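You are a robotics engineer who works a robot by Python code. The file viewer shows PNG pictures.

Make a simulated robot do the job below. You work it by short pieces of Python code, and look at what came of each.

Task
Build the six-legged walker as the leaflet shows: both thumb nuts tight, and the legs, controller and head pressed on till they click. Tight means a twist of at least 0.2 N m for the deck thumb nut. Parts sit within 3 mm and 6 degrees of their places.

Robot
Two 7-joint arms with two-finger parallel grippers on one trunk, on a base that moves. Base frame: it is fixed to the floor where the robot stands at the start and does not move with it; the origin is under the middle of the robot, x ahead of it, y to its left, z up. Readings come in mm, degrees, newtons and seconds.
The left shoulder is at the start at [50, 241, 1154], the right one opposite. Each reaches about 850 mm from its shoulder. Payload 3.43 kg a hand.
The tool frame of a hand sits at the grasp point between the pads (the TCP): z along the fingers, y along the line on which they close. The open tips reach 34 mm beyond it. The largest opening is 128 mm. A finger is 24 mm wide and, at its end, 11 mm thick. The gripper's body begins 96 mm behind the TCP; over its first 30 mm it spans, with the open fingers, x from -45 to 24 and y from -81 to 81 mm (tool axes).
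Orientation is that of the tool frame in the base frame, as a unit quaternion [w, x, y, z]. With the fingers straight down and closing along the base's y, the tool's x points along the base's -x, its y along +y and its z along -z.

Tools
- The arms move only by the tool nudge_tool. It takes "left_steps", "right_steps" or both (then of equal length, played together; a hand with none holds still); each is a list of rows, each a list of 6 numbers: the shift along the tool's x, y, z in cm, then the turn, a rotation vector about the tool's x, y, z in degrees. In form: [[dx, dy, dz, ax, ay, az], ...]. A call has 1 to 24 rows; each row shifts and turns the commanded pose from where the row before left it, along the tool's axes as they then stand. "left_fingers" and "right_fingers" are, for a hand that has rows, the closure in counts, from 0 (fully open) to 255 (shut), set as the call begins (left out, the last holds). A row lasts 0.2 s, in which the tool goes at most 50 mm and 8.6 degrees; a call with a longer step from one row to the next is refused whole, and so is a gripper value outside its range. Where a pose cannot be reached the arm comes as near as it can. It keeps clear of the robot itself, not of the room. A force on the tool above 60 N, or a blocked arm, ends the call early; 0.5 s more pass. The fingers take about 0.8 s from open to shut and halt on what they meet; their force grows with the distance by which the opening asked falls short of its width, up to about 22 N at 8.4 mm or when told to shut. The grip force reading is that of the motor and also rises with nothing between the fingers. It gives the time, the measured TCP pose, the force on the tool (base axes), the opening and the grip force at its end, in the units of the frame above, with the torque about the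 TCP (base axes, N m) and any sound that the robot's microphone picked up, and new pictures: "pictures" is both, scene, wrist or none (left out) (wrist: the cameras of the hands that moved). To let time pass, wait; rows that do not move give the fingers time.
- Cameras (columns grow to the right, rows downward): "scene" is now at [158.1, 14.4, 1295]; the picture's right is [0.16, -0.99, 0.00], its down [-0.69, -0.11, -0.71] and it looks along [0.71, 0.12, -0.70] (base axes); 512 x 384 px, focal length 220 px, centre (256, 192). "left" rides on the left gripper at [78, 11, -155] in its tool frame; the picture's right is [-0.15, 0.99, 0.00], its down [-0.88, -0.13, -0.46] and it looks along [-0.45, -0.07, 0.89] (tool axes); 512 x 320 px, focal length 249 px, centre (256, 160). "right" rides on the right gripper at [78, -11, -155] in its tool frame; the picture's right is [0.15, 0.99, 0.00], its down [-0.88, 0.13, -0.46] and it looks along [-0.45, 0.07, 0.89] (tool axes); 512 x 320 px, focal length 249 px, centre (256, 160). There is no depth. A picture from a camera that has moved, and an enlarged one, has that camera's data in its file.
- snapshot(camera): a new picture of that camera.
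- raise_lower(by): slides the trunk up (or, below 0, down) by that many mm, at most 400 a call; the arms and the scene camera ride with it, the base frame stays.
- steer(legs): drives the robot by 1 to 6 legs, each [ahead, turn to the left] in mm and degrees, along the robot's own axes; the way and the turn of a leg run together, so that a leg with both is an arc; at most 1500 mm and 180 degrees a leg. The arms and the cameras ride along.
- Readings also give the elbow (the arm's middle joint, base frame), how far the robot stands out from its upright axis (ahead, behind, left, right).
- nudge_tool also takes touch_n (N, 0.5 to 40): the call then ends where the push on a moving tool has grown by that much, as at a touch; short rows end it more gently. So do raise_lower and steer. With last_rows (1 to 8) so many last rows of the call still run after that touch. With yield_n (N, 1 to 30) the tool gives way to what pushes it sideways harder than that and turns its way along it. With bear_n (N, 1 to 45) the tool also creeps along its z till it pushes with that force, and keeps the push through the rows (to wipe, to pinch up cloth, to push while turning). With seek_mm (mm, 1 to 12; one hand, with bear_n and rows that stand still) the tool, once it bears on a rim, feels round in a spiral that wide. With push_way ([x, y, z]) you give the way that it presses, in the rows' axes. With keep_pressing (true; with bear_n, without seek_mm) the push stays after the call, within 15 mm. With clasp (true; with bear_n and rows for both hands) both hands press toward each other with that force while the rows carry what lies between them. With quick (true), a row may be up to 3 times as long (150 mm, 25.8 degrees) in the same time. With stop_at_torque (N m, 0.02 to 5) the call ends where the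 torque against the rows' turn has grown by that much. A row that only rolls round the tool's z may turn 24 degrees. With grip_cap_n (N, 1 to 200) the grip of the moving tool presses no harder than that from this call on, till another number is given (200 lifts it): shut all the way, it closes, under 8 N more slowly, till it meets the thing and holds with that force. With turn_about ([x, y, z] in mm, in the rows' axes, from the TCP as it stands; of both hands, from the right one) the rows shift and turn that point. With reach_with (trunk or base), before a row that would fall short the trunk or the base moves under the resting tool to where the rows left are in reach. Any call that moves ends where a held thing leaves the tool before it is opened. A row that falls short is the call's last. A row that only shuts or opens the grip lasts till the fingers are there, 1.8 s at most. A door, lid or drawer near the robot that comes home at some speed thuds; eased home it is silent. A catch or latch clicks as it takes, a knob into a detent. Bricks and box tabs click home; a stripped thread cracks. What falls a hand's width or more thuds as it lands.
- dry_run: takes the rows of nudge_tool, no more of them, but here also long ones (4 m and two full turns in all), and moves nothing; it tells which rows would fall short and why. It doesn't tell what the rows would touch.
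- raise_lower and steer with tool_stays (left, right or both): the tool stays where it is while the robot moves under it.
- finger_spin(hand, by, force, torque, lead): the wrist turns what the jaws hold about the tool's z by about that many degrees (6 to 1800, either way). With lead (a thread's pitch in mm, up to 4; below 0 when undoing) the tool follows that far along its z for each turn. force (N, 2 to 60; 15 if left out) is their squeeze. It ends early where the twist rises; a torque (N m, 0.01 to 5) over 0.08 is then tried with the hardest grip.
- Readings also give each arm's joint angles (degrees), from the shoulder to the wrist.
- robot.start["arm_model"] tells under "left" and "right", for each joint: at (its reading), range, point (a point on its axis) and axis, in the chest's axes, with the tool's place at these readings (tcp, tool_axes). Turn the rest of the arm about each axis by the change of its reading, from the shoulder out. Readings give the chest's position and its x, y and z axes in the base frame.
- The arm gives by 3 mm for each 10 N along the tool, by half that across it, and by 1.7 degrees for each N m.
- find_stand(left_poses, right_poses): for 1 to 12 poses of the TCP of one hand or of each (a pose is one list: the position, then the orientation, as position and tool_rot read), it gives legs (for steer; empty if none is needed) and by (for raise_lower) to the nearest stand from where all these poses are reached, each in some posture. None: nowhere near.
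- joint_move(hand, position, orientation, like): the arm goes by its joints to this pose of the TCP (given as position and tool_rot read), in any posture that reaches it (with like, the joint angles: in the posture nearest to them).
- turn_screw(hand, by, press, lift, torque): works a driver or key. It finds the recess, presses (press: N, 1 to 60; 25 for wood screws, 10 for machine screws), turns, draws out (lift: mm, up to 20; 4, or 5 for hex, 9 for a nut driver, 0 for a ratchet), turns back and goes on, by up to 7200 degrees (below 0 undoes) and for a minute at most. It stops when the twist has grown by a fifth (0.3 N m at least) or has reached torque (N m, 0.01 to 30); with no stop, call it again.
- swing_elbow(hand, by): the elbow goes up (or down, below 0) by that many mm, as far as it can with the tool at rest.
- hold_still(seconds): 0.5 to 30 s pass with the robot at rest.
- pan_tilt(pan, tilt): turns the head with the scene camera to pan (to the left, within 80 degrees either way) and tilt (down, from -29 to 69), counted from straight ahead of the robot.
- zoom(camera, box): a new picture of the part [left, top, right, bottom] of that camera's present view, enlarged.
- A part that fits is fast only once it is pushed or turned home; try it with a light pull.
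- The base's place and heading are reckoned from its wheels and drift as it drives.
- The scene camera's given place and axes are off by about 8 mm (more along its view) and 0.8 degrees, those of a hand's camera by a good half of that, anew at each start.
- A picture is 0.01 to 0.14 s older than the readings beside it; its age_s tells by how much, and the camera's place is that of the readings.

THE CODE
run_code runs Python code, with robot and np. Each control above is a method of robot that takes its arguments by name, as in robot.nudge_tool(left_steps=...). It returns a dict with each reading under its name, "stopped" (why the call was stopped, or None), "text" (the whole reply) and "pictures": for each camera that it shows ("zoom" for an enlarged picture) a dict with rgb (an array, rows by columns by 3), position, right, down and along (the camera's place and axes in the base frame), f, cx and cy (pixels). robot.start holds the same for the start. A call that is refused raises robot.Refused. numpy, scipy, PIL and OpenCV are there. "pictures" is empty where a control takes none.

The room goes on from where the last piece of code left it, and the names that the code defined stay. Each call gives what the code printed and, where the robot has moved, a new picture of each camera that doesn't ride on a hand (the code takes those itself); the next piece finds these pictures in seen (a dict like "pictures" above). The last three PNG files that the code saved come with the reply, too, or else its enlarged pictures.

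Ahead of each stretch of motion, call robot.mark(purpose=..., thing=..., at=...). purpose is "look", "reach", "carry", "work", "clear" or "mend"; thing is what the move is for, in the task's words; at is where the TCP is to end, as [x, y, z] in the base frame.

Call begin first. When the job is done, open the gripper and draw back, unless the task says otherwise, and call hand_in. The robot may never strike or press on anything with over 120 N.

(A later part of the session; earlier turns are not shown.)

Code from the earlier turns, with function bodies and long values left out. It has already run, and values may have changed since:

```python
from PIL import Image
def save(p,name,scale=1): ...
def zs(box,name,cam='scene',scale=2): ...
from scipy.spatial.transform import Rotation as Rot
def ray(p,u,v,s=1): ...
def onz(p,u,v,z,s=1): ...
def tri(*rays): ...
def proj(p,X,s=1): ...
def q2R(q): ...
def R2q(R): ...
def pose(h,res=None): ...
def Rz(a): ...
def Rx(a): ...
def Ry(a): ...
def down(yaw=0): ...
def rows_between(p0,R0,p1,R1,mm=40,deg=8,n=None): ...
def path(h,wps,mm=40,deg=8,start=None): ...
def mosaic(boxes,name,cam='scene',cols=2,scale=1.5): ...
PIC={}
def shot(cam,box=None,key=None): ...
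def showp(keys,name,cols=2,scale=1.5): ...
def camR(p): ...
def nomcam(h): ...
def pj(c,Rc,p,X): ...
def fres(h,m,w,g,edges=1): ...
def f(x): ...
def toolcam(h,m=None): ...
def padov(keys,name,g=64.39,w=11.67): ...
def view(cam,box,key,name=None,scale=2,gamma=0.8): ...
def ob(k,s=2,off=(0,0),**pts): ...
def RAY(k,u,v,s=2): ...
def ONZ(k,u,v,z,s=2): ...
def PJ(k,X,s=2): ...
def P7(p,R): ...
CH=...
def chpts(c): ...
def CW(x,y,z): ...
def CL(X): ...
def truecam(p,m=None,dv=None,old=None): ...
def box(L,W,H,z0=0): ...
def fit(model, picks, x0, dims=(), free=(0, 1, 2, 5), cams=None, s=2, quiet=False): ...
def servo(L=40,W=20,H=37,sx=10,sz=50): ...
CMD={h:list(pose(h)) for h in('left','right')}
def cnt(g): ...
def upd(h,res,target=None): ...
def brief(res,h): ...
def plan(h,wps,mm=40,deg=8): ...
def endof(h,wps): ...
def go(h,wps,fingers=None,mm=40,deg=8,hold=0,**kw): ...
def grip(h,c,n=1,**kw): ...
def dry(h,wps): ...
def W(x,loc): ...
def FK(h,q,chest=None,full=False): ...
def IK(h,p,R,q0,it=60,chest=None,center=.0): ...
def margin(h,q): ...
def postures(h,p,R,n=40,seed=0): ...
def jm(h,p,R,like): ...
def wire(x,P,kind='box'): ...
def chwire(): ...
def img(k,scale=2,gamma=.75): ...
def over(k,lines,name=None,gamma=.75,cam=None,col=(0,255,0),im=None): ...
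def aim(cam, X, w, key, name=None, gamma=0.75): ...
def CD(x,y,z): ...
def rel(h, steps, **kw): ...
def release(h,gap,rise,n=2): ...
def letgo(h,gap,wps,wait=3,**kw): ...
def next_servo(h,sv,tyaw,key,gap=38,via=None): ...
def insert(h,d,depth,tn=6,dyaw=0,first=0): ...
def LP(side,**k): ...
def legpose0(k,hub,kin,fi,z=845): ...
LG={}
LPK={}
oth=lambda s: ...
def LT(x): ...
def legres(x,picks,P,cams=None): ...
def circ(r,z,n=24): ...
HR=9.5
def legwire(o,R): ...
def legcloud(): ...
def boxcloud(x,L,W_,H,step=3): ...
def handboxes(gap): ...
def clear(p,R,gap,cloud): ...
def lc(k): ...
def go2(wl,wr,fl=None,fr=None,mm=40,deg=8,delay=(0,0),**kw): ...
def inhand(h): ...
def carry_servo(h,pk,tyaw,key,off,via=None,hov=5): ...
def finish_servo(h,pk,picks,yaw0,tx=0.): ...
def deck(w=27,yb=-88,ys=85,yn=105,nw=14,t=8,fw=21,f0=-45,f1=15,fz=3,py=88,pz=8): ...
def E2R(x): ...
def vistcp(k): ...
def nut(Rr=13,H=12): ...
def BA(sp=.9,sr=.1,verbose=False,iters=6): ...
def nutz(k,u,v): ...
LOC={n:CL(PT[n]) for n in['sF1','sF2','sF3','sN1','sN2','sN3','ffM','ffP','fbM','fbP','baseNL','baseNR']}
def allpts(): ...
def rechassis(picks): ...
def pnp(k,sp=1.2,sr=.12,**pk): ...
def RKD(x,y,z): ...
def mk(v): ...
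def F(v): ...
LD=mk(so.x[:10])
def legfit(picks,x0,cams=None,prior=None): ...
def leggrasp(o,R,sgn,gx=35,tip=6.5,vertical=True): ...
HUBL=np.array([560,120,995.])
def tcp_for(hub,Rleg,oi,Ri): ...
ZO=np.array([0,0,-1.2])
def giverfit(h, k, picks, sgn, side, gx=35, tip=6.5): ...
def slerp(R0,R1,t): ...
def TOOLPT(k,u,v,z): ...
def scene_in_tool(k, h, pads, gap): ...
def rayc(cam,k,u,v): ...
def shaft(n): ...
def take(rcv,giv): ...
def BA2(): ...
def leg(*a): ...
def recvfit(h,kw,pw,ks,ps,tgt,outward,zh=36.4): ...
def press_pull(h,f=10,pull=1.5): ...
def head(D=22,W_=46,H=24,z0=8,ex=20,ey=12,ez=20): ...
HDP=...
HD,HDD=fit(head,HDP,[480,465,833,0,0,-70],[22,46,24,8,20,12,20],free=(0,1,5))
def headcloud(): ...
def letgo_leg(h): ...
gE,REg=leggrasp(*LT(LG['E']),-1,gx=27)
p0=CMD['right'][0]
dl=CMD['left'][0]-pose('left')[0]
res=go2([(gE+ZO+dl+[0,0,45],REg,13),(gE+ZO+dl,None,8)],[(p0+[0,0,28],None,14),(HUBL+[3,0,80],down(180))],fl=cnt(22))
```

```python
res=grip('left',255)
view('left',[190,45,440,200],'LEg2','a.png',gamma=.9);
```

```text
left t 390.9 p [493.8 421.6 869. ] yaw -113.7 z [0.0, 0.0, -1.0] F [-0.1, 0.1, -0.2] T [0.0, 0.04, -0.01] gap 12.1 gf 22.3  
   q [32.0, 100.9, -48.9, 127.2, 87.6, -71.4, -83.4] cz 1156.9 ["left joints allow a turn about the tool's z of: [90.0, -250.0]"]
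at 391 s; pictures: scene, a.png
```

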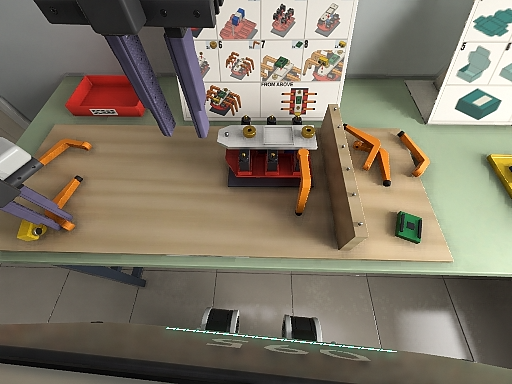

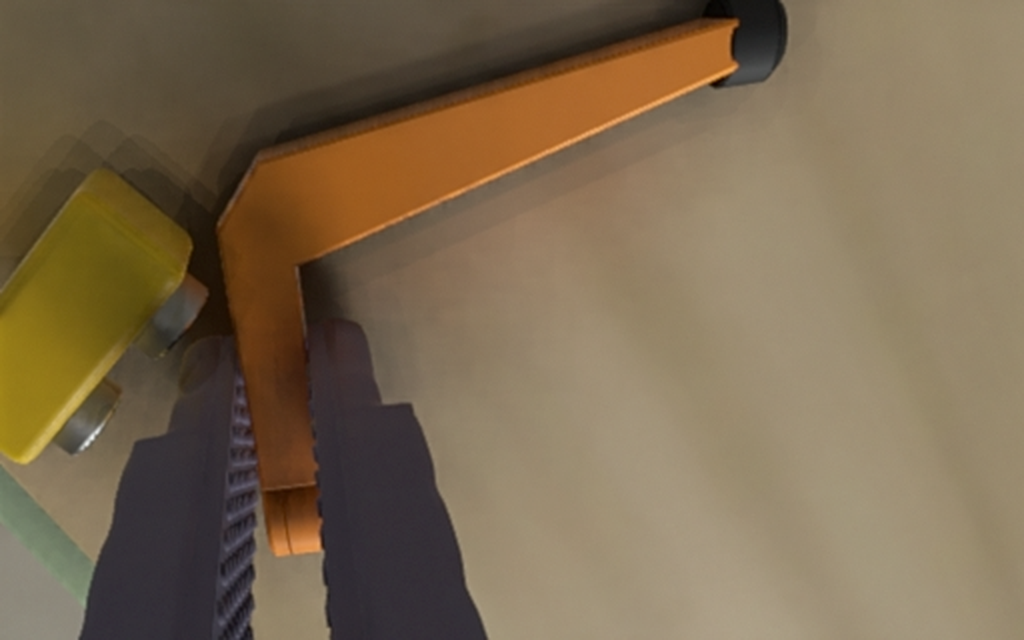

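```python
oi,Ri=giverfit('left','LEg2',LP('R',kin=(298,266),ko1=(219,228),ko2=(258,162),ju=(263,491),fi=(737,69),fo=(737,22)),-1,'R',gx=27)
hp_,hR_=tcp_for(HUBL,Rz(180),oi,Ri);p0,R0_=CMD['left']
robot.mark(purpose='carry',thing='leg',at=hp_.tolist())
w=[(p0+R0_[:,1]*4+[0,0,40],None,14),(p0+[5,-25,100],slerp(R0_,hR_,.15)),(hp_+[0,45,0],slerp(R0_,hR_,.87)),(hp_,hR_,20)]
t=robot.dry_run(left_steps=path('left',w,400,170,start=CMD['left']))['text'];print(t)
if 'every row' in t:
    res=go('left',w);print(res['left_elbow'])
    view('right',[170,20,370,200],'H1r','a.png');
```

```text
giver [ 3.1  0.3 -0.9 -0.2] [-2, 1, 0, 3, 1, 1, 2, -1, -2, -1, 0, -3, 2, 1, -1, 0]
every row is in reach
   err [-1.4 -0.7 -0.9] [-0.24, 0.0, 0.21]
left t 395.8 p [ 534.8  146.  1000.6] yaw 180.0 z [0.0, -1.0, 0.004] F [-0.5, 0.3, -0.5] T [0.01, -0.01, -0.03] gap 12.1 gf 21.5  
   q [9.0, 73.4, -30.1, 116.9, 162.9, -56.0, -12.3] cz 1154.3 ["left joints allow a turn about the tool's z of: [200.0, -180.0]"]
[284.2, 533.1, 1060.7]
at 396 s; pictures: scene, a.png
```

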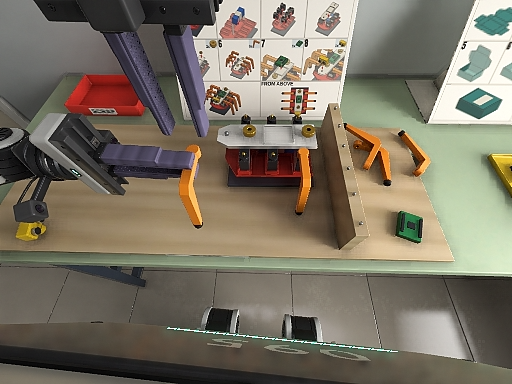

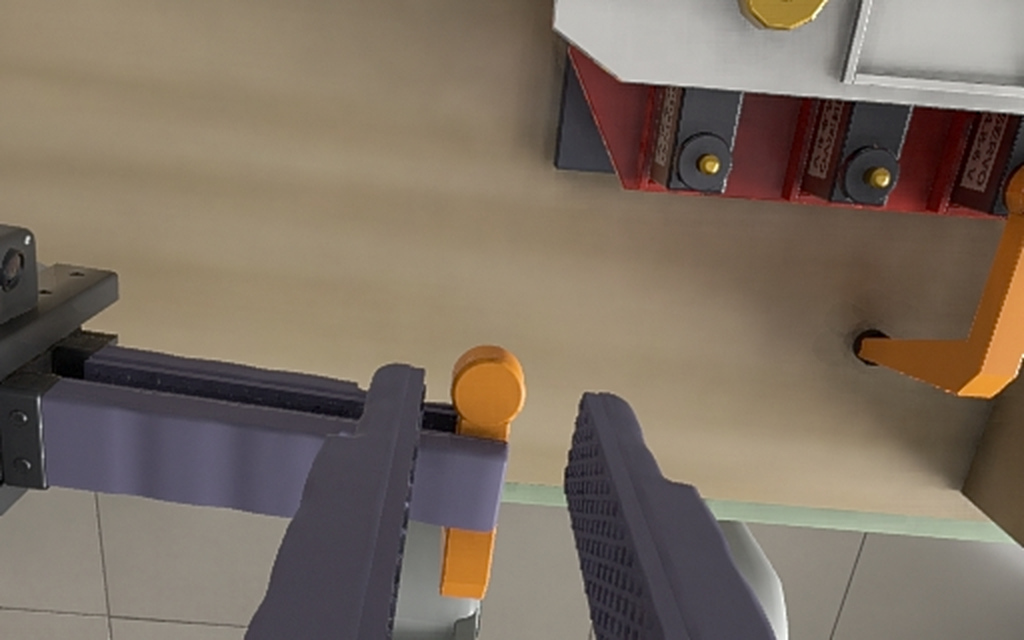

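```python
zt=CMD['right'][0][2]-(HUBL[2]+12.4)+1;hb=TOOLPT('H1r',488,390,zt);print(hb,'knee',TOOLPT('H1r',464,583,zt),'finger edge',TOOLPT('H1r',470,438,zt-9))
h='right';p0,R0_=CMD[h];d=R0_@np.array([hb[0]+4.5,hb[1],0]);tp=p0+d;tp[2]=HUBL[2]+35.5
robot.mark(purpose='reach',thing='leg',at=tp.tolist())
t=robot.dry_run(right_steps=path(h,[(tp,None)],400,170,start=CMD[h]))['text'];print(t)
if 'every row' in t:
    res=go(h,[(tp+[0,0,22],None,13),(tp,None,7)])
    view('right',[200,70,340,215],'H2r','a.png');aim('scene',HUBL,70,'H2s','c.png');
```

```text
[-3.1 -1.  68.6] knee [-63.5   1.5  68.6] finger edge [-13.7  -4.2  59.6]
every row is in reach
   err [-1.2  0.3 -0.4] [-0.22, -0.11, 0.11]
right t 397.4 p [ 563.4  121.5 1030.1] yaw -179.8 z [0.004, -0.006, -1.0] F [-0.6, 0.2, -0.4] T [0.01, -0.05, 0.01] gap 34.2 gf 0.0  
   q [104.1, -8.5, -84.2, 80.4, -76.9, 96.1, 90.2] cz 1154.4 ["right joints allow a turn about the tool's z of: [90.0, -260.0]"]
at 397 s; pictures: scene, a.png, c.png
```

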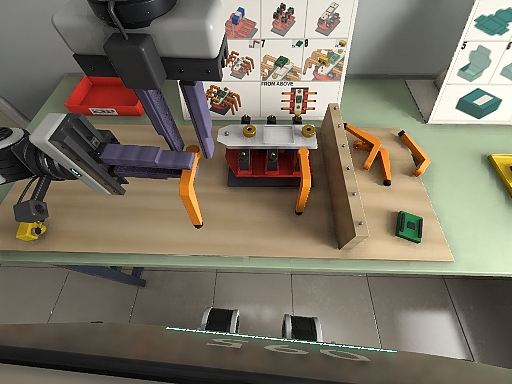

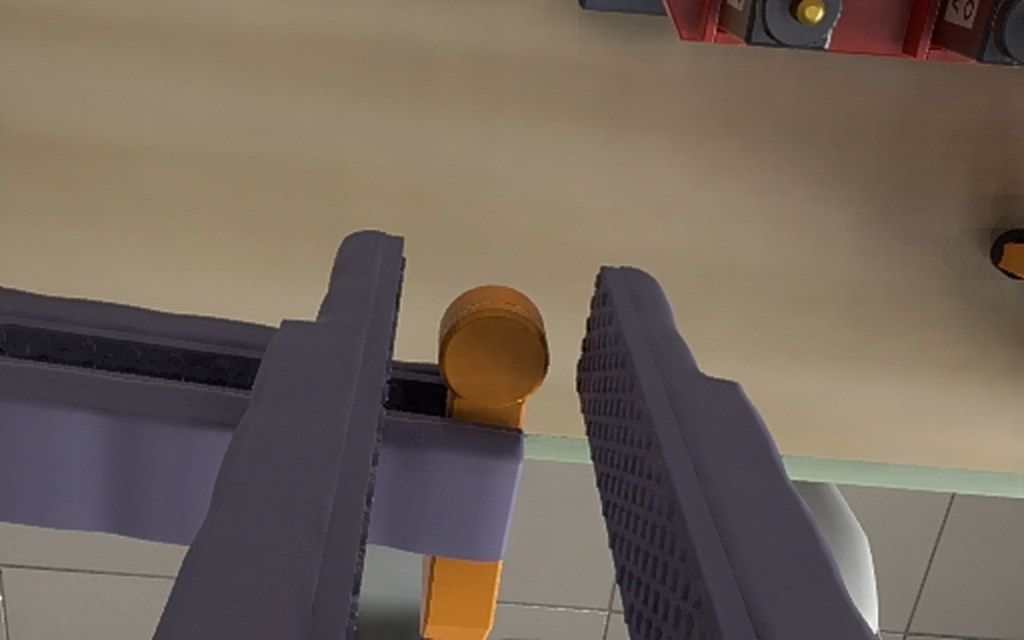

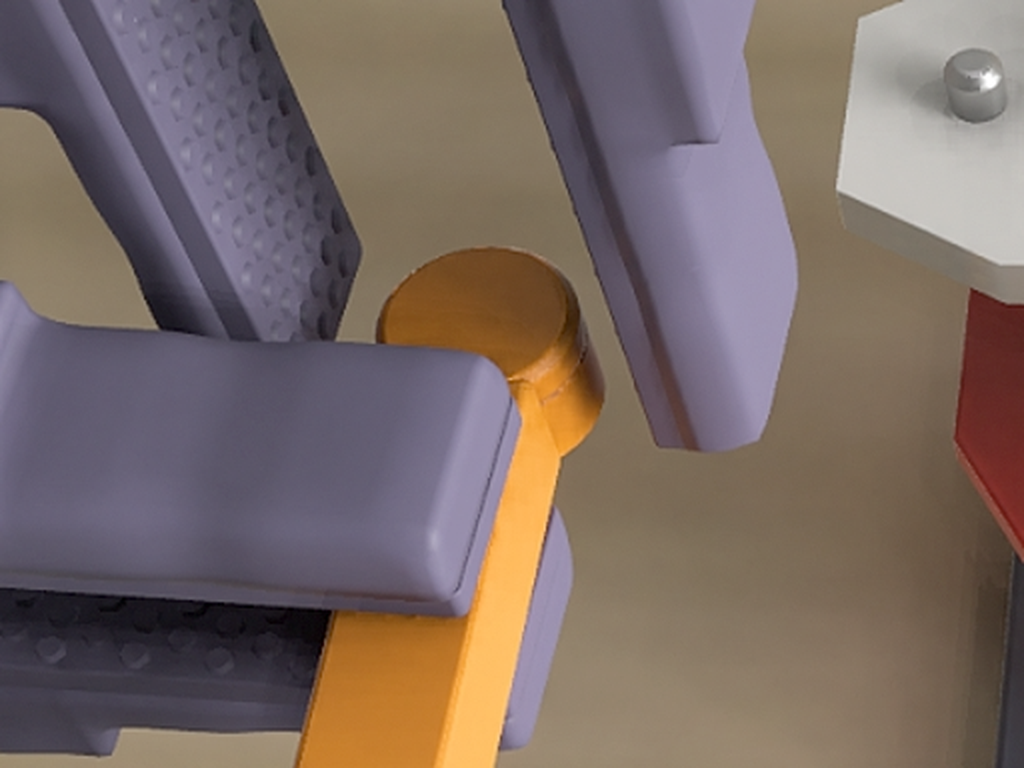

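```python
sc=scene_in_tool('H2s','right',{(1,-1):(363,248),(-1,1):(654,446)},34.2)
HB,e_=tri(rayc(sc,'H2s',479,316),rayc(toolcam('right'),'H2r',494,355));print(HB,e_)
aim('scene',[650,505,840],75,'SF','b.png',gamma=.9);
```

```text
scene shift [-0.2 -0.1  0.5] [2.0, 1.0, -2.0, -0.0]
[-4.4  0.8 24.3] [0.1, 0.1]
at 397 s; pictures: b.png
```

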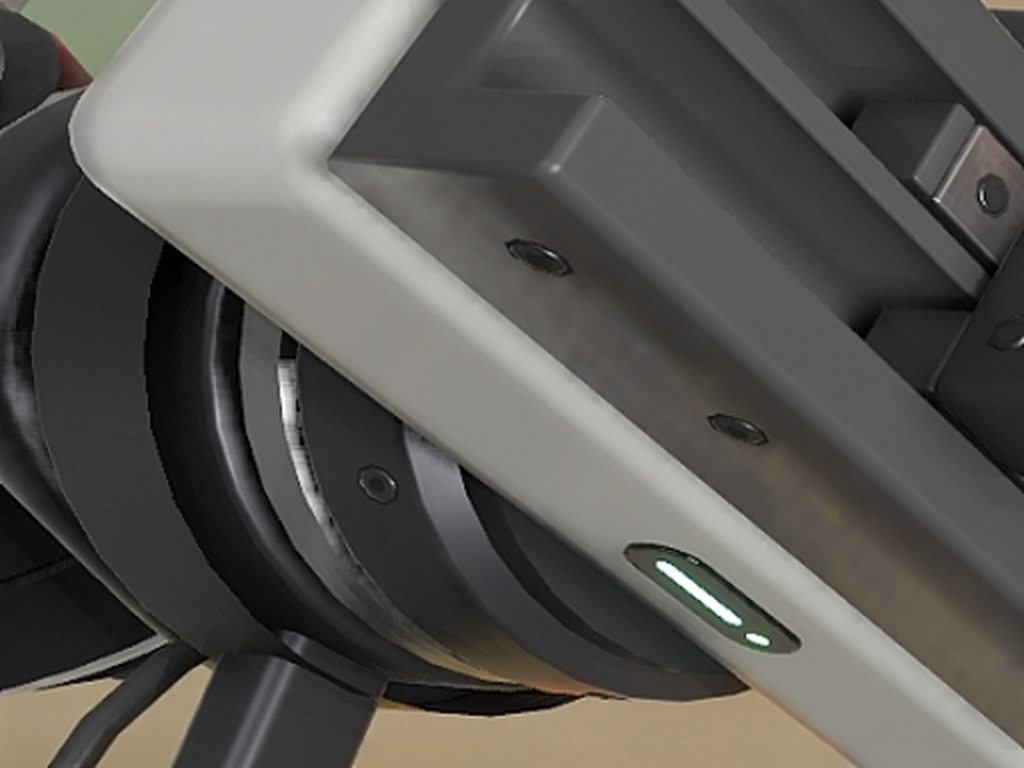

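```python
a=ONZ('LF',810,355,849);b=ONZ('LF',1024,195,847);xl=(b-a);xl[2]=0;xl/=np.linalg.norm(xl);yl=np.array([0,0,1.]);zl=np.cross(xl,yl)
LG['F']=np.r_[a-xl*7.7-[0,0,6.5],Rot.from_matrix(np.stack([xl,yl,zl],1)).as_rotvec()];print(LT(LG['F']))
gF,RFg=leggrasp(*LT(LG['F']),-1);print(gF,np.degrees(np.arctan2(-RFg[0,1],RFg[1,1])))
p0,R0_=CMD['left'];wl=[(p0-R0_[:,2]*35,None,18),(p0-R0_[:,2]*90+[10,0,5],slerp(R0_,RFg,.2)),(gF+[0,0,95],RFg)]
t=robot.dry_run(left_steps=path('left',wl,400,170,start=CMD['left']))['text'];print(t)
def to_shaft(h,tgt,outward,hubt,legyaw_in_tool,toolyaw):
    tR=down(toolyaw);return shaft(tgt)+[0,0,9]-tR@np.array(hubt)+ZO,tR
if 'every row' in t:
    res=take('right','left')
    tR=down(CH['yaw']+180-2.2);tp=shaft('N2')+[0,0,9]-tR@np.array([HB[0]-.8,.4,HB[2]+12.9])+ZO
    wr=[(tp+[-8,22,48],tR,30),(tp+[0,0,25],None,18),(tp,None,9)]
    robot.mark(purpose='carry',thing='leg',at=(tp-[0,0,16]).tolist())
    res=go2(wl,wr,delay=(0,3))
    view('right',[180,45,380,215],'P2r','a.png');aim('scene',shaft('N2')+CD(-15,0,-15),100,'P2s','b.png');view('left',[150,60,380,215],'LF2','c.png',gamma=.9);
```

```text
(array([680.2, 461.6, 842.5]), array([[ 0.2, -0. ,  1. ],
       [ 1. ,  0. , -0.2],
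       [-0. ,  1. ,  0. ]]))
[693.1 494.7 870. ] 78.35874392643314
every row is in reach
right t 398.2 p [ 563.5  121.2 1029.8] yaw -179.8 z [0.004, -0.006, -1.0] F [-0.1, -0.4, 0.8] T [-0.05, 0.01, 0.01] gap 19.4 gf 21.7  
   q [104.1, -8.5, -84.2, 80.4, -77.0, 96.2, 90.2] cz 1154.4 ["right joints allow a turn about the tool's z of: [90.0, -260.0]"]
left t 399.0 p [ 534.6  146.  1000.6] yaw -135.0 z [0.001, -1.0, 0.001] F [-0.8, -1.1, 0.1] T [0.02, 0.03, 0.03] gap 26.2 gf 0.1  
   q [9.1, 73.5, -30.2, 117.0, 162.8, -56.0, -12.4] cz 1154.4 ["left joints allow a turn about the tool's z of: [200.0, -180.0]"]
   err [-1.2 -0.5  1.1] [0.11, 0.23, -0.13]
left t 403.0 p [691.9 494.2 966.1] yaw 78.2 z [-0.004, 0.002, -1.0] F [-0.6, -0.4, 0.7] T [0.01, 0.01, -0.02] gap 26.2 gf 0.1  
   q [-53.7, 120.4, 42.3, 73.9, 111.1, -81.1, 83.3] cz 1154.6 ["left joints allow a turn about the tool's z of: [250.0, -90.0]", "right joints allow a turn about the tool's z of: [90.0, -250.0]"]
   err [0.5 0.3 0.2] [-0.34, -0.01, -0.27]
right t 403.0 p [628.2   4.2 977.2] yaw -178.3 z [0.0, -0.006, -1.0] F [-0.7, -0.4, -0.6] T [-0.02, -0.04, 0.01] gap 19.4 gf 22.3  
   q [97.4, 12.1, -88.4, 91.8, -82.7, 93.1, 78.4] cz 1154.6 ["left joints allow a turn about the tool's z of: [250.0, -90.0]", "right joints allow a turn about the tool's z of: [90.0, -250.0]"]
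at 403 s; pictures: scene, a.png, b.png, c.png
```

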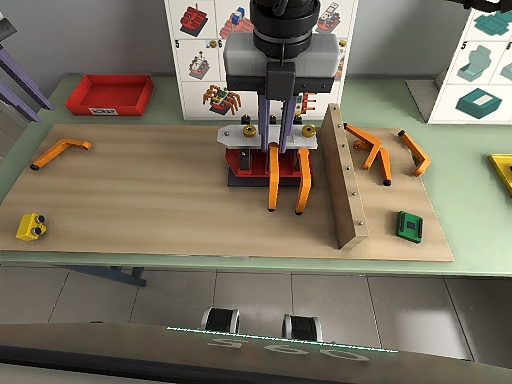

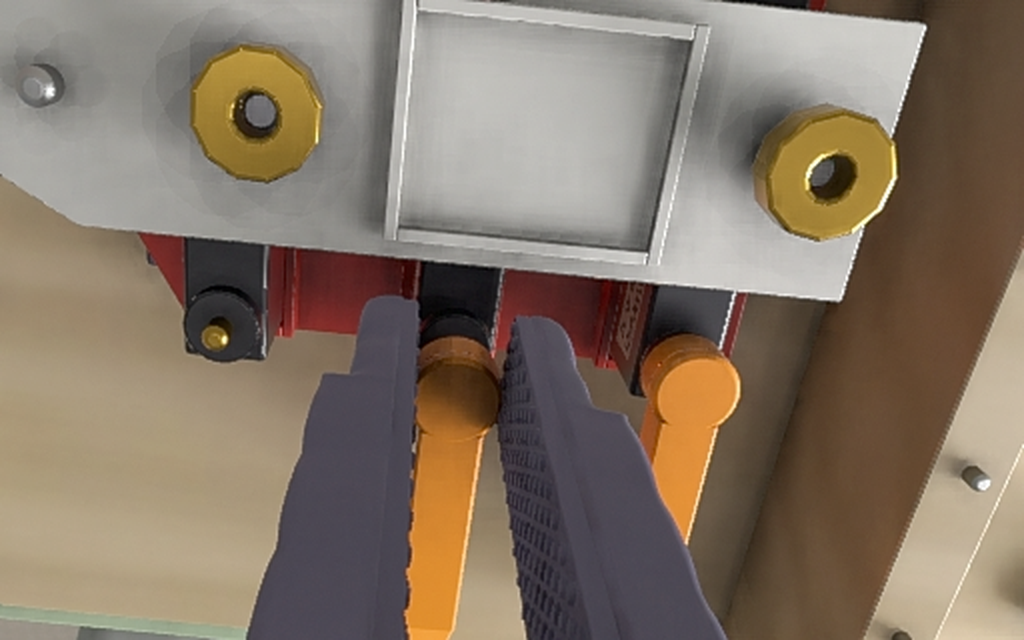

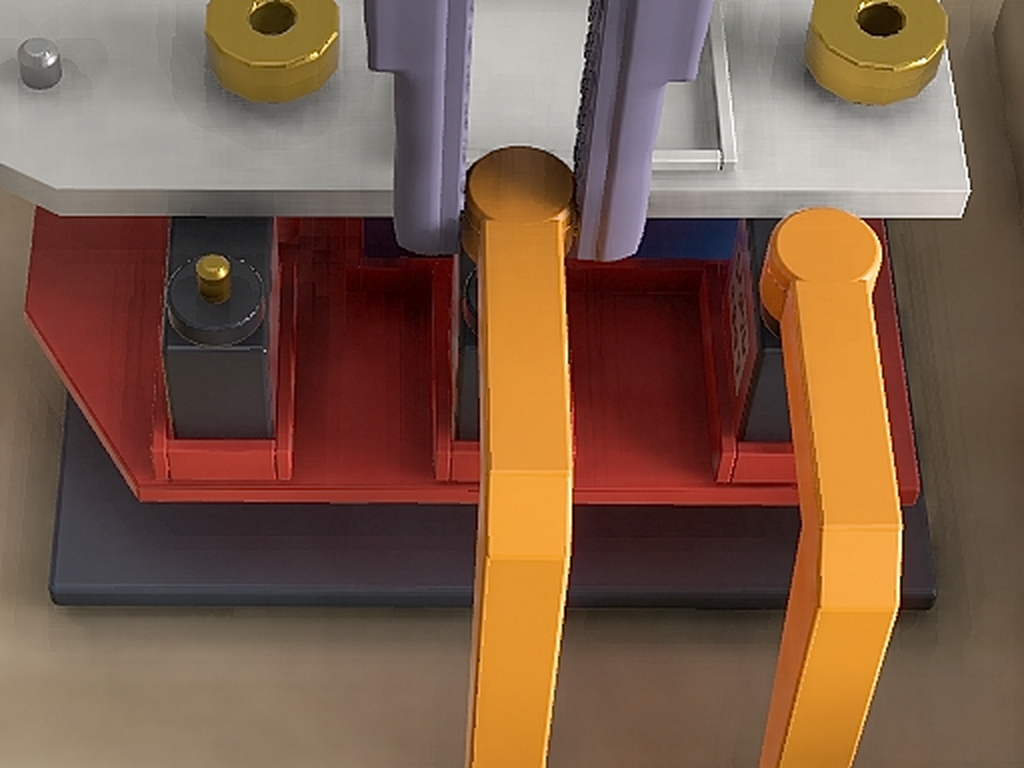

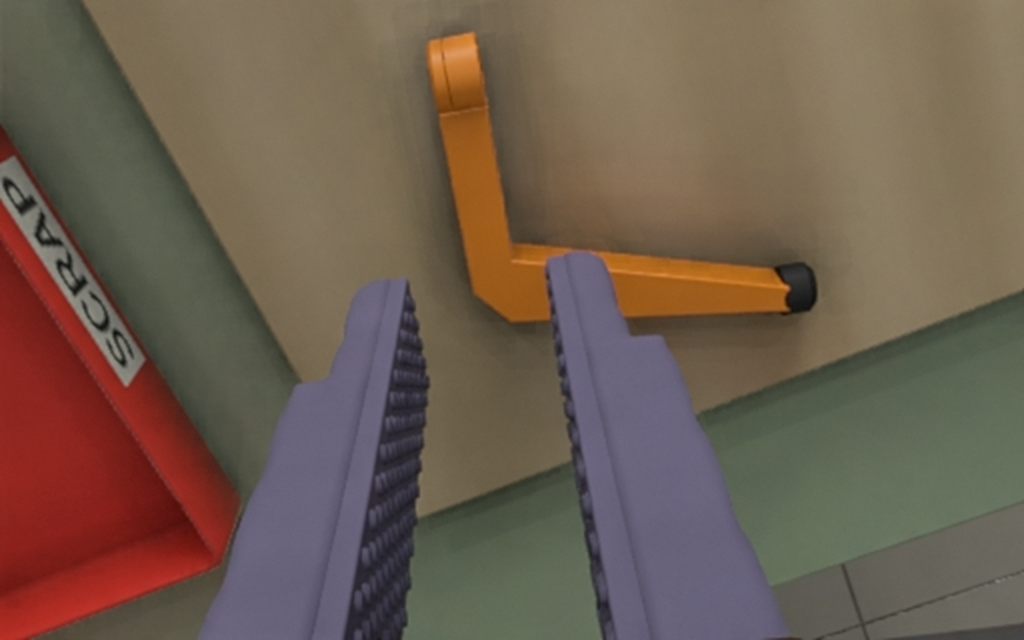

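```python
pnp('P2r',sN1=(215,337),hp=(35,89),n1=(254,114),n2=(832,178),ffM=(385,238),fbM=(659,264),fbP=(709,27))
pnp('P2s',sN1=(211,264),hp=(38,47),n1=(273,16),n2=(881,18),N1a=(151,446),N1b=(293,448),N2a=(434,449),N3a=(719,451),pNL=(137,488),pNR=(919,491),fbM=(739,166))
off,e=recvfit('right','P2r',dict(hc=(457,399),juL=(483,437),juR=(421,432),ko1L=(454,632)),'P2s',dict(hc=(521,185),juR=(486,222),juL=(562,222),ko1R=(491,472),ko1L=(571,471),ko2R=(490,561),ko2L=(571,560)),'N2',180)
X,e_=tri(RAY('P2r',457,399),RAY('P2s',521,185));print('tri',CL(X)-LOC['sN2'],e_)
X3,e_=tri(RAY('P2r',696,390),RAY('P2s',828,246));print('seated',CL(X3)-LOC['sN3'],e_);LOC['hN3']=CL(X3)
def put_leg(h,off,e,hub=None):
    # turn about the hub, then down to the click
    d=CD(-off[0],-off[1],0);p,R=CMD[h]
    if hub is not None:
        v=R@np.array([hub[0],hub[1],0]);d=d+v-Rz(-e[2])@v
    robot.mark(purpose='work',thing='leg',at=(p+d-[0,0,off[2]+7]).tolist())
    return insert(h,d,off[2]+11,tn=5,dyaw=-e[2],first=3)
o2=(off+(CL(X)-LOC['sN2']))/2;o2[2]=off[2];o2[:2]-=[-.3,-.3]
if np.abs(o2[:2]).max()<3.5 and abs(e[2])<6:
    res=put_leg('right',o2,e,HB)
    view('right',[180,45,380,215],'P2r2','a.png');aim('scene',shaft('N2')+CD(-15,0,-15),100,'P2s2','b.png')
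```

```text
P2r dv [-0.2, -0.43, 0.87, -0.01, 0.02, -0.02] res [0, 1, 0, -2, 2, 1, -1, -1, -2, 2, 0, 1, 1, -1]
P2s dv [-0.15, -0.0, -0.14, -0.02, 0.02, 0.03] res [0, 0, -1, -2, -1, 1, -1, 1, 1, 1, -3, 0, 2, 0, 2, 0, 1, -2, 0, 0, -1, -1]
leg [622.1   3.3 941. ] [[-0.997, -0.074, 0.001], [0.074, -0.997, 0.005], [0.0, 0.005, 1.0]] [0, 3, 1, 0, 0, -1, 1, -1, 1, 2, -2, -1, 0, -1, -2, 1, 2, 2, -2, -3, 1, -1, -4, 0, -1, 1, 0, 0]
hub-shaft [-0.52, -0.02, 9.08] roll pitch yaw [ 0.3 -0.   0. ] hub in tool [-5.5  0.4 36.7]
tri [ 0.   0.1 21.4] [0.0, 0.0]
seated [ 0.4 -0.2  5.1] [0.3, 0.3]
right t 404.9 p [628.8   4.1 959.8] yaw -178.3 z [0.0, -0.006, -1.0] F [0.5, 1.1, 0.4] T [-0.03, 0.02, 0.02] gap 19.4 gf 22.1 STOP stopped in row 6 (right hand): the force on the tool changed by as much as was asked; the commanded pose now lies on the row's line, as far along as the tool got
   q [96.0, 12.3, -89.6, 92.2, -84.2, 91.8, 78.5] cz 1154.6 ["right joints allow a turn about the tool's z of: [90.0, -250.0]", 'heard: snap', "stopped in row 6 (right hand): the force on the tool changed by as much as was asked; the commanded pose now lies on the row's line, as far along as the tool got"]
moved [  0.9   0.  -17.2] local [-44.7   0.4  66.9]
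at 405 s; pictures: scene, a.png, b.png
```

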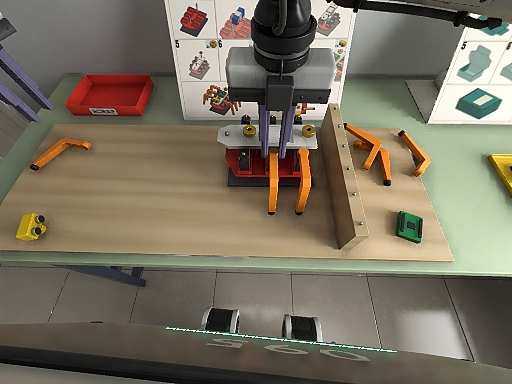

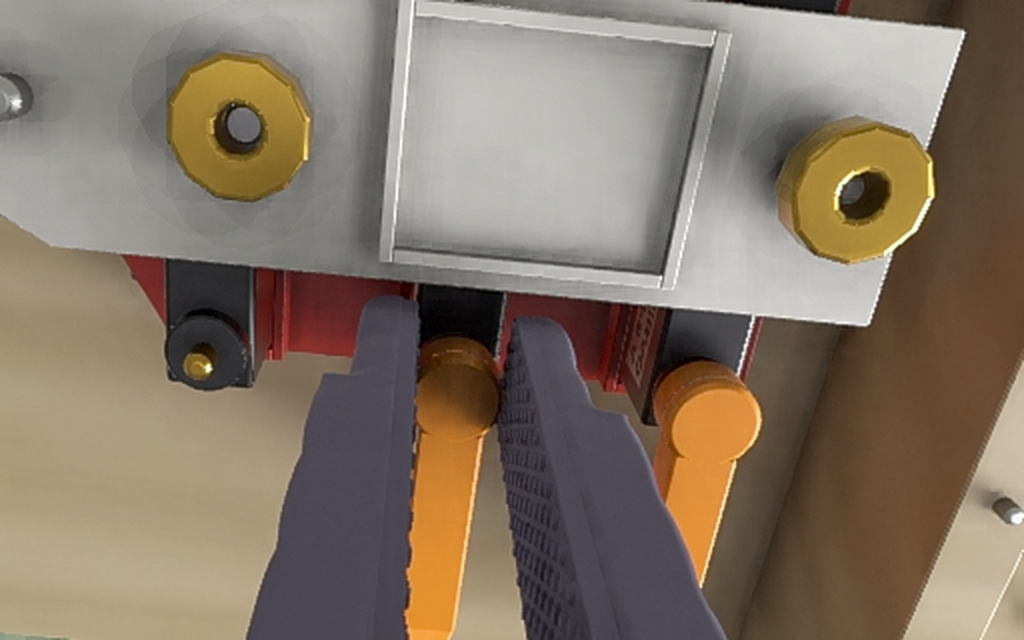

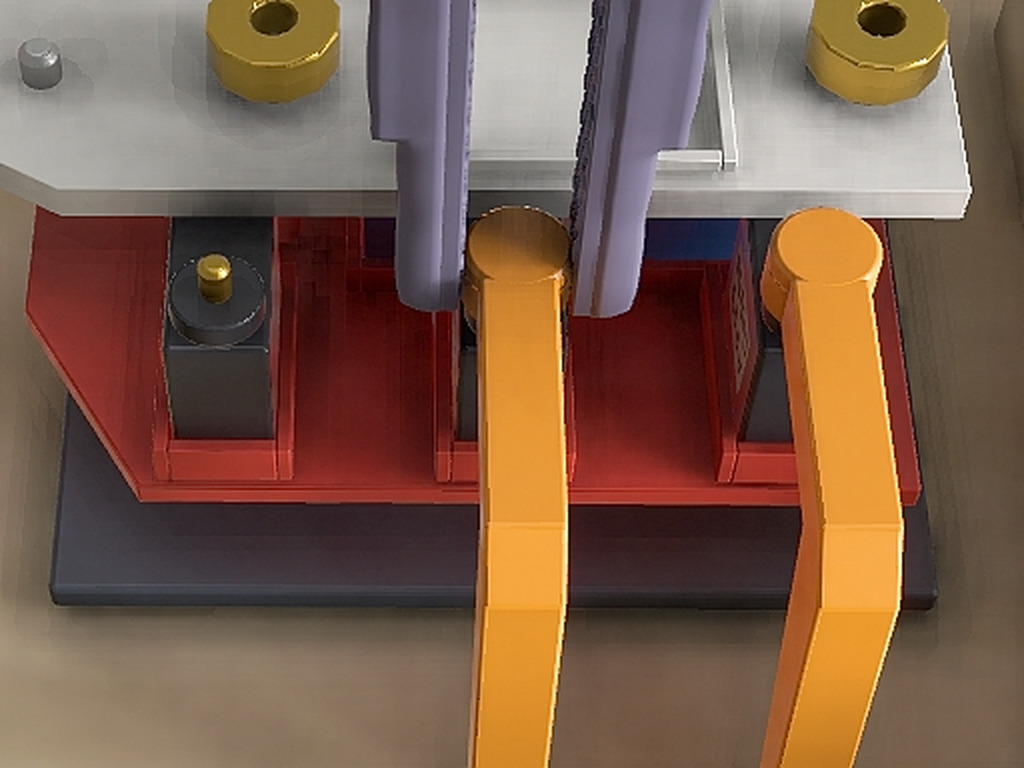

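```python
LG['F']=legfit({'LF2':LP('L',kin=(512,262),kinR=(511,243),ko1=(474,293),ko2=(511,322),jl=(487,108),ju=(440,114),fi=(790,288),fo=(788,311))},LG['F'],prior=(np.array([6,6,.5]),np.array([1.5,1.5,1.5])*np.array([1,4,1.])))
gF,RFg=leggrasp(*LT(LG['F']),-1);print(gF,np.degrees(np.arctan2(-RFg[0,1],RFg[1,1])))
HUBF=np.array([525,130,1000.]);o,R=LT(LG['F']);oi,Ri=RFg.T@(o-gF),RFg.T@R
hp_,hR_=tcp_for(HUBF,Rz(0),oi,Ri);print(hp_,np.round(hR_.T,2).tolist())
w=[(gF,RFg),(gF+[0,0,40],None),(gF+[-20,-40,105],slerp(RFg,hR_,.15)),(hp_+[0,45,0],slerp(RFg,hR_,.87)),(hp_,hR_)]
dry('left',w)
dry('right',[(CMD['right'][0]+[0,0,30],None),(HUBF+[0,0,80],down(180)),(HUBF+[0,0,36],None)])
```

```text
leg [678.2 461.  842.5] [[0.176, 0.983, -0.046], [0.019, 0.043, 0.999], [0.984, -0.177, -0.012]] [1, -1, 0, 1, 1, 2, 0, 1, -1, -3, 0, 0, -2, 0, 1, 0, -1, 0, 0, 1, 0, -3]
[690.3 494.4 868.3] 79.82678917678322
[ 558.7  157.5 1005.7] [[-1.0, -0.05, -0.0], [0.0, -0.01, -1.0], [0.05, -1.0, 0.01]]
every row is in reach
every row is in reach
at 405 s; pictures: scene
```

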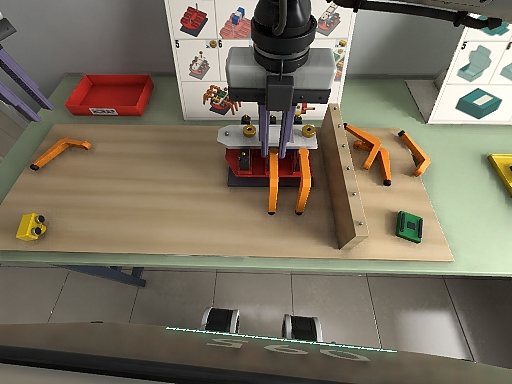

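```python
def letgo_leg(h):
    robot.mark(purpose='clear',thing='leg',at=(pose(h)[0]+[0,0,30]).tolist())
    res=grip(h,cnt(34));upd(h,res);return res
res=letgo_leg('right');p0=CMD['right'][0]
robot.mark(purpose='reach',thing='leg',at=(gF+ZO).tolist())
dl=CMD['left'][0]-pose('left')[0];dl[2]=0
res=go2([(gF+ZO+dl+[0,0,30],RFg,14),(gF+ZO+dl,None,8)],[(p0+[0,0,28],None,14),(HUBF+[0,0,80],down(180))])
if not res['stopped'] and np.linalg.norm(res['left_ft_force'])<3:res=grip('left',255)
view('left',[190,65,440,220],'LFg','a.png',gamma=.9);
```

```text
right t 405.4 p [628.8   4.1 959.8] yaw -178.3 z [0.0, -0.006, -1.0] F [0.4, -0.7, 0.2] T [0.02, -0.01, 0.01] gap 34.3 gf 0.0  
   q [96.0, 12.2, -89.6, 92.2, -84.2, 91.8, 78.5] cz 1154.6 ["right joints allow a turn about the tool's z of: [90.0, -250.0]"]
   err [-0.2  0.4  0.1] [0.25, 0.06, -0.38]
left t 407.6 p [690.8 495.2 867.2] yaw 79.4 z [-0.001, 0.004, -1.0] F [0.0, 0.4, -0.9] T [0.0, 0.0, 0.0] gap 26.2 gf 0.1  
   q [-60.2, 124.4, 29.9, 74.5, 117.6, -63.1, 82.6] cz 1155.5 ["left joints allow a turn about the tool's z of: [250.0, -110.0]", "right joints allow a turn about the tool's z of: [80.0, -270.0]"]
   err [-0.7 -2.8  2.3] [0.34, 0.11, 0.11]
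right t 407.6 p [ 524.3  127.2 1082.3] yaw -179.9 z [-0.002, 0.006, -1.0] F [0.4, -0.6, 0.4] T [0.01, 0.01, 0.0] gap 34.3 gf 0.1  
   q [109.7, -10.0, -78.8, 82.0, -71.4, 99.5, 95.6] cz 1155.5 ["left joints allow a turn about the tool's z of: [250.0, -110.0]", "right joints allow a turn about the tool's z of: [80.0, -270.0]"]
left t 408.4 p [690.8 495.  867.2] yaw 79.9 z [-0.003, 0.003, -1.0] F [-1.1, -0.7, -0.1] T [0.02, 0.01, -0.02] gap 11.9 gf 22.0  
   q [-60.2, 124.4, 29.8, 74.6, 117.6, -63.0, 83.2] cz 1155.5 ["left joints allow a turn about the tool's z of: [250.0, -110.0]"]
at 408 s; pictures: scene, a.png
```

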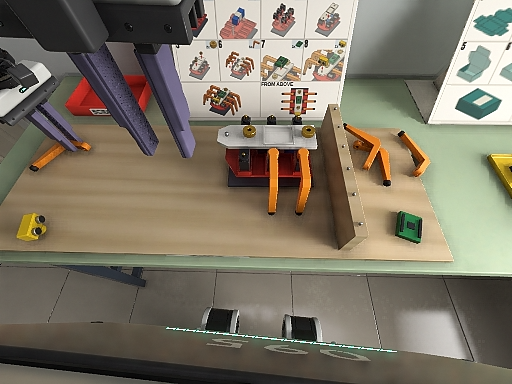

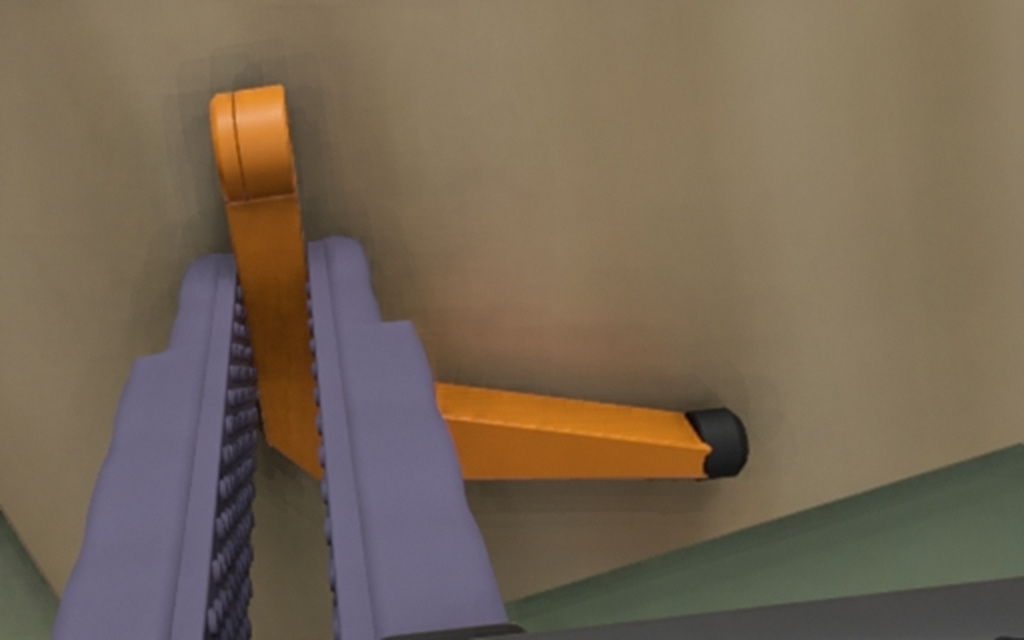

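```python
oi,Ri=giverfit('left','LFg',LP('L',jl=(297,196),ju=(228,203),ko1=(268,443),fi=(711,447),fo=(708,479)),-1,'L')
hp_,hR_=tcp_for(HUBF,Rz(0),oi,Ri);p0,R0_=CMD['left']
robot.mark(purpose='carry',thing='leg',at=hp_.tolist())
w=[(p0+[0,0,35],None,15),(p0+[-20,-40,105],slerp(R0_,hR_,.15)),(hp_+[0,45,0],slerp(R0_,hR_,.87)),(hp_,hR_,20)]
t=robot.dry_run(left_steps=path('left',w,400,170,start=CMD['left']))['text'];print(t)
if 'every row' in t:
    res=go('left',w);print(res['left_elbow'])
    view('right',[170,20,370,200],'H1r','a.png');
```

```text
giver [-1.2  0.2 -0.9  0.8] [-1, -3, 0, 0, 4, 5, -2, 1, 0, -1, -1, 1, -1, 1]
every row is in reach
   err [-0.2 -0.2  1.3] [0.0, -0.08, -0.08]
left t 412.9 p [ 558.3  156.9 1007.7] yaw -89.6 z [0.013, -1.0, 0.0] F [-0.4, -0.4, 0.1] T [-0.03, 0.05, 0.02] gap 11.9 gf 21.8  
   q [0.8, 55.0, -6.9, 113.0, 141.7, -66.8, 9.1] cz 1155.1 ["left joints allow a turn about the tool's z of: [210.0, -180.0]"]
[270.2, 494.9, 976.2]
at 413 s; pictures: scene, a.png
```

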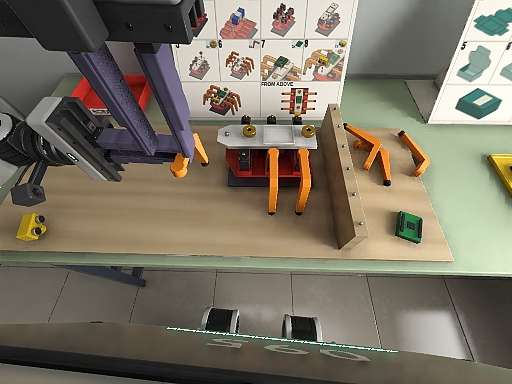

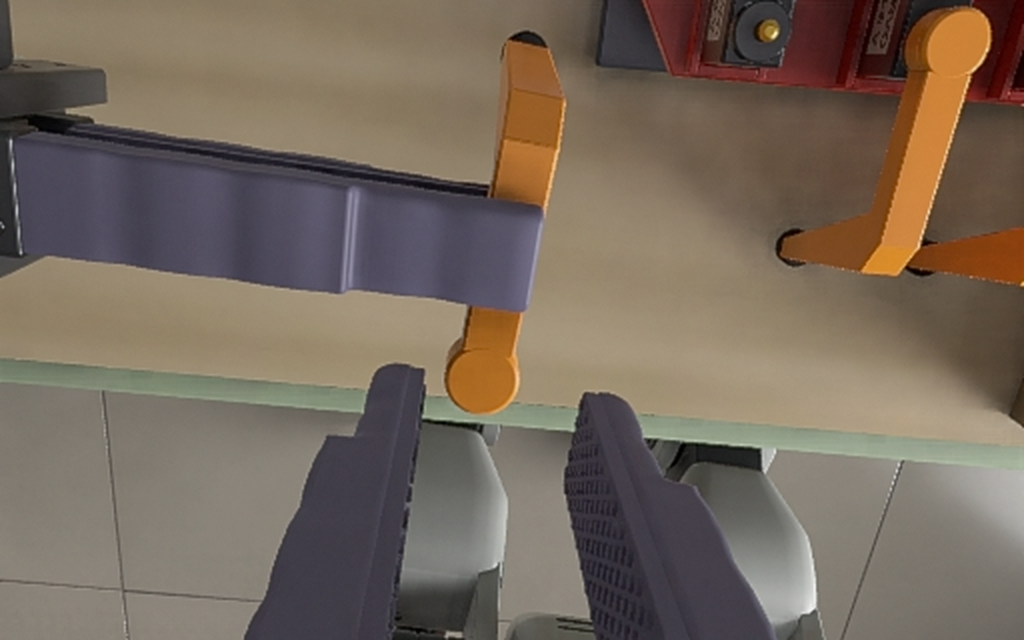

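```python
import inspect
print(CMD)
print(pose('right'),pose('left'))
zt=CMD['right'][0][2]-(HUBF[2]+12.4)+1; hb=TOOLPT('H1r',482,381,zt); print(zt,hb)
```

```text
{'left': [array([ 558.4,  157. , 1006.7]), array([[-1.,  0.,  0.],
       [-0.,  0., -1.],
       [-0., -1.,  0.]])], 'right': [array([ 524.6,  128.5, 1081.2]), array([[ 1.,  0., -0.],
       [ 0., -1.,  0.],
       [-0., -0., -1.]])]}
(array([ 524.9,  129. , 1082.1]), array([[ 1.,  0., -0.],
       [ 0., -1.,  0.],
       [-0., -0., -1.]])) (array([ 558.3,  156.9, 1007.7]), array([[-1.,  0.,  0.],
       [-0.,  0., -1.],
       [-0., -1.,  0.]]))
69.79599999999994 [-1.3 -2.8 69.8]
at 413 s; pictures: none, as the robot has not moved
```

```python
im=Image.fromarray(np.clip(255*(PIC['H1r']['rgb']/255.)**.8,0,255).astype(np.uint8)).resize((1024,640),Image.LANCZOS);im.save('a.png')
aim('scene',HUBF+[20,0,0],120,'H1s','b.png')
p,R=CMD['right'];tg=p+R@np.array([hb[0],hb[1],0])
print(tg)
dry('right',[(tg-[0,0,10],R),(np.r_[tg[:2],HUBF[2]+35.5],R)])
print(LD, HR)
r=robot.hold_still if False else None
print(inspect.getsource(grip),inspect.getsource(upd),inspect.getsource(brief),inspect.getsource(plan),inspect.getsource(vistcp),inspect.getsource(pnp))
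```

```text
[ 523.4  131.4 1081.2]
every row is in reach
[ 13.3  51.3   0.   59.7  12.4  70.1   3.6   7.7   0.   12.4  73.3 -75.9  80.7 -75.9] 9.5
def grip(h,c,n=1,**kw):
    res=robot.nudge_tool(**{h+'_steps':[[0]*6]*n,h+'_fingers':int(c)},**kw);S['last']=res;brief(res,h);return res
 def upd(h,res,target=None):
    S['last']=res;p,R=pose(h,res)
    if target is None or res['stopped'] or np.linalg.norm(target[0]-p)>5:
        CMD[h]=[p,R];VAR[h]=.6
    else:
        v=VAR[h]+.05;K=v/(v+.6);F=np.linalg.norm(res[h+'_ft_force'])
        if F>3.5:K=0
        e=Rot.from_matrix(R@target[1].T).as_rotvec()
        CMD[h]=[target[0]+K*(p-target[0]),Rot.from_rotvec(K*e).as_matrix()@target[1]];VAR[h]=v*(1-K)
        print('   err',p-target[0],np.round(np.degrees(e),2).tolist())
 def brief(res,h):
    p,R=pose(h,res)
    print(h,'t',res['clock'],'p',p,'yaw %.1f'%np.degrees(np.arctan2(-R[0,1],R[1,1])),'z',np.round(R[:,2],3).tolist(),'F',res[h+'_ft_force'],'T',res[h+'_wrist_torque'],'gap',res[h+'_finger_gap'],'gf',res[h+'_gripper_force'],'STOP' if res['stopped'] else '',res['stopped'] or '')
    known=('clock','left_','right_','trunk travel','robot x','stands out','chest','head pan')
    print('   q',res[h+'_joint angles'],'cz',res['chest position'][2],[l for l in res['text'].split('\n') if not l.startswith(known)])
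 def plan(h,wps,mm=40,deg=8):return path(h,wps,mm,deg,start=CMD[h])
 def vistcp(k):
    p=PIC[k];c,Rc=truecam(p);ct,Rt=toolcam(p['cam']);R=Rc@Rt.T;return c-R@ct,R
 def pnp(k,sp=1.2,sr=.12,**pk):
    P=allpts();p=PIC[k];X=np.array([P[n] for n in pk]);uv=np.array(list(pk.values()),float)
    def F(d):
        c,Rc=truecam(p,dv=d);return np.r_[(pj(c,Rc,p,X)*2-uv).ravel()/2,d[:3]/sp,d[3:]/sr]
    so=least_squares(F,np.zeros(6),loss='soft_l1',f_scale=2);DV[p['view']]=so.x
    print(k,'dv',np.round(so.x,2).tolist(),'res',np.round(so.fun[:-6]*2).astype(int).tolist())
at 413 s; pictures: scene, a.png, b.png
```

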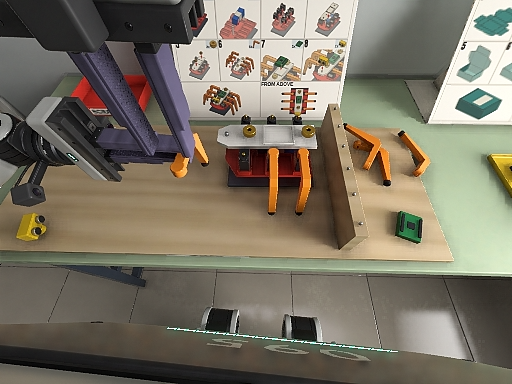

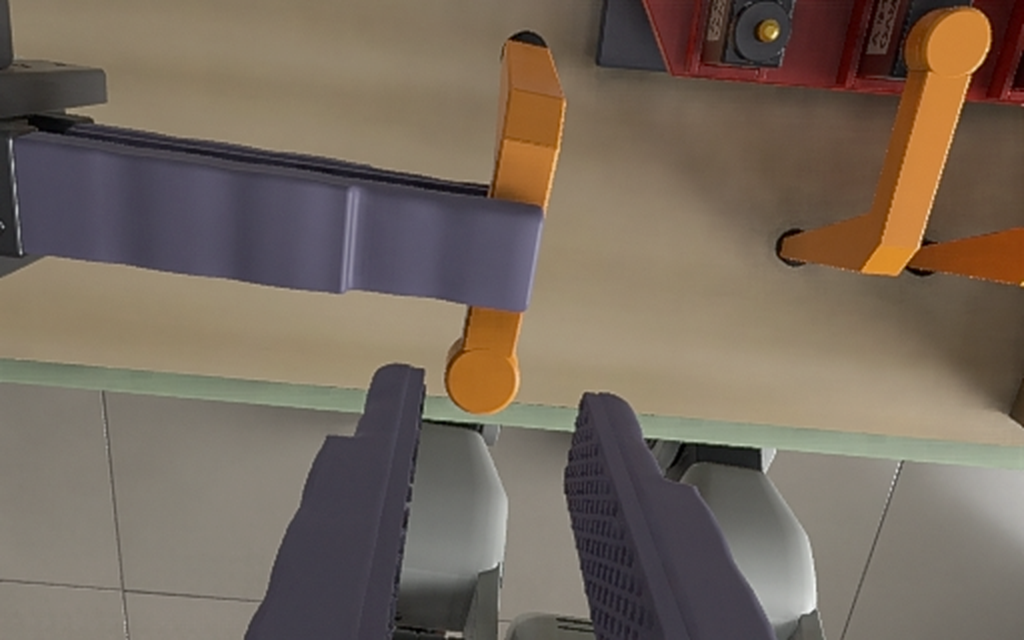

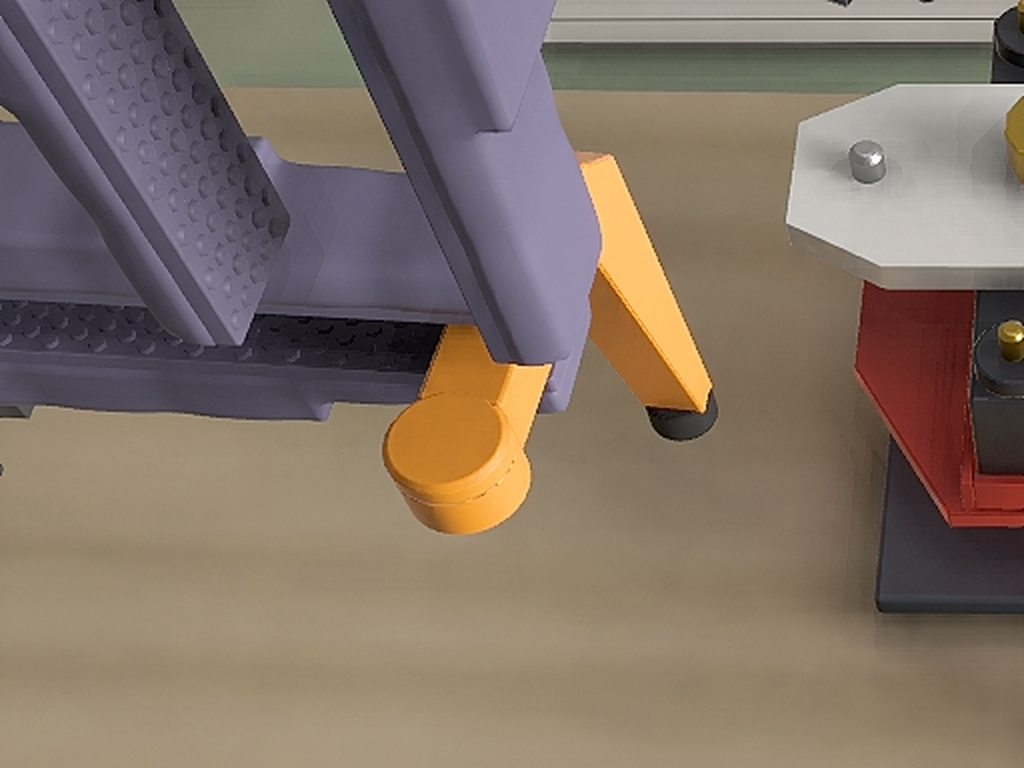

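```python
robot.mark(purpose='reach',thing='leg',at=[float(tg[0]),float(tg[1]),float(HUBF[2]+35.5)])
res=go('right',[(tg-[0,0,20],R,20),(np.r_[tg[:2],HUBF[2]+35.5],R,13)])
view('right',[128,120,384,280],'H2r','a.png')
aim('scene',HUBF+[10,0,0],90,'H2s','b.png')
print(pose('left'))
```

```text
err [-0.6  0.5  0.8] [0.16, 0.17, 0.06]
right t 414.1 p [ 522.8  131.9 1036.3] yaw -179.9 z [-0.004, 0.006, -1.0] F [0.5, 0.1, -0.8] T [-0.02, -0.04, -0.03] gap 34.3 gf 0.1  
   q [105.6, -9.8, -83.0, 85.6, -74.7, 95.0, 97.1] cz 1155.1 ["right joints allow a turn about the tool's z of: [80.0, -270.0]"]
(array([ 558.4,  157.2, 1007.6]), array([[-1., -0.,  0.],
       [-0.,  0., -1.],
       [ 0., -1., -0.]]))
at 414 s; pictures: scene, a.png, b.png
```

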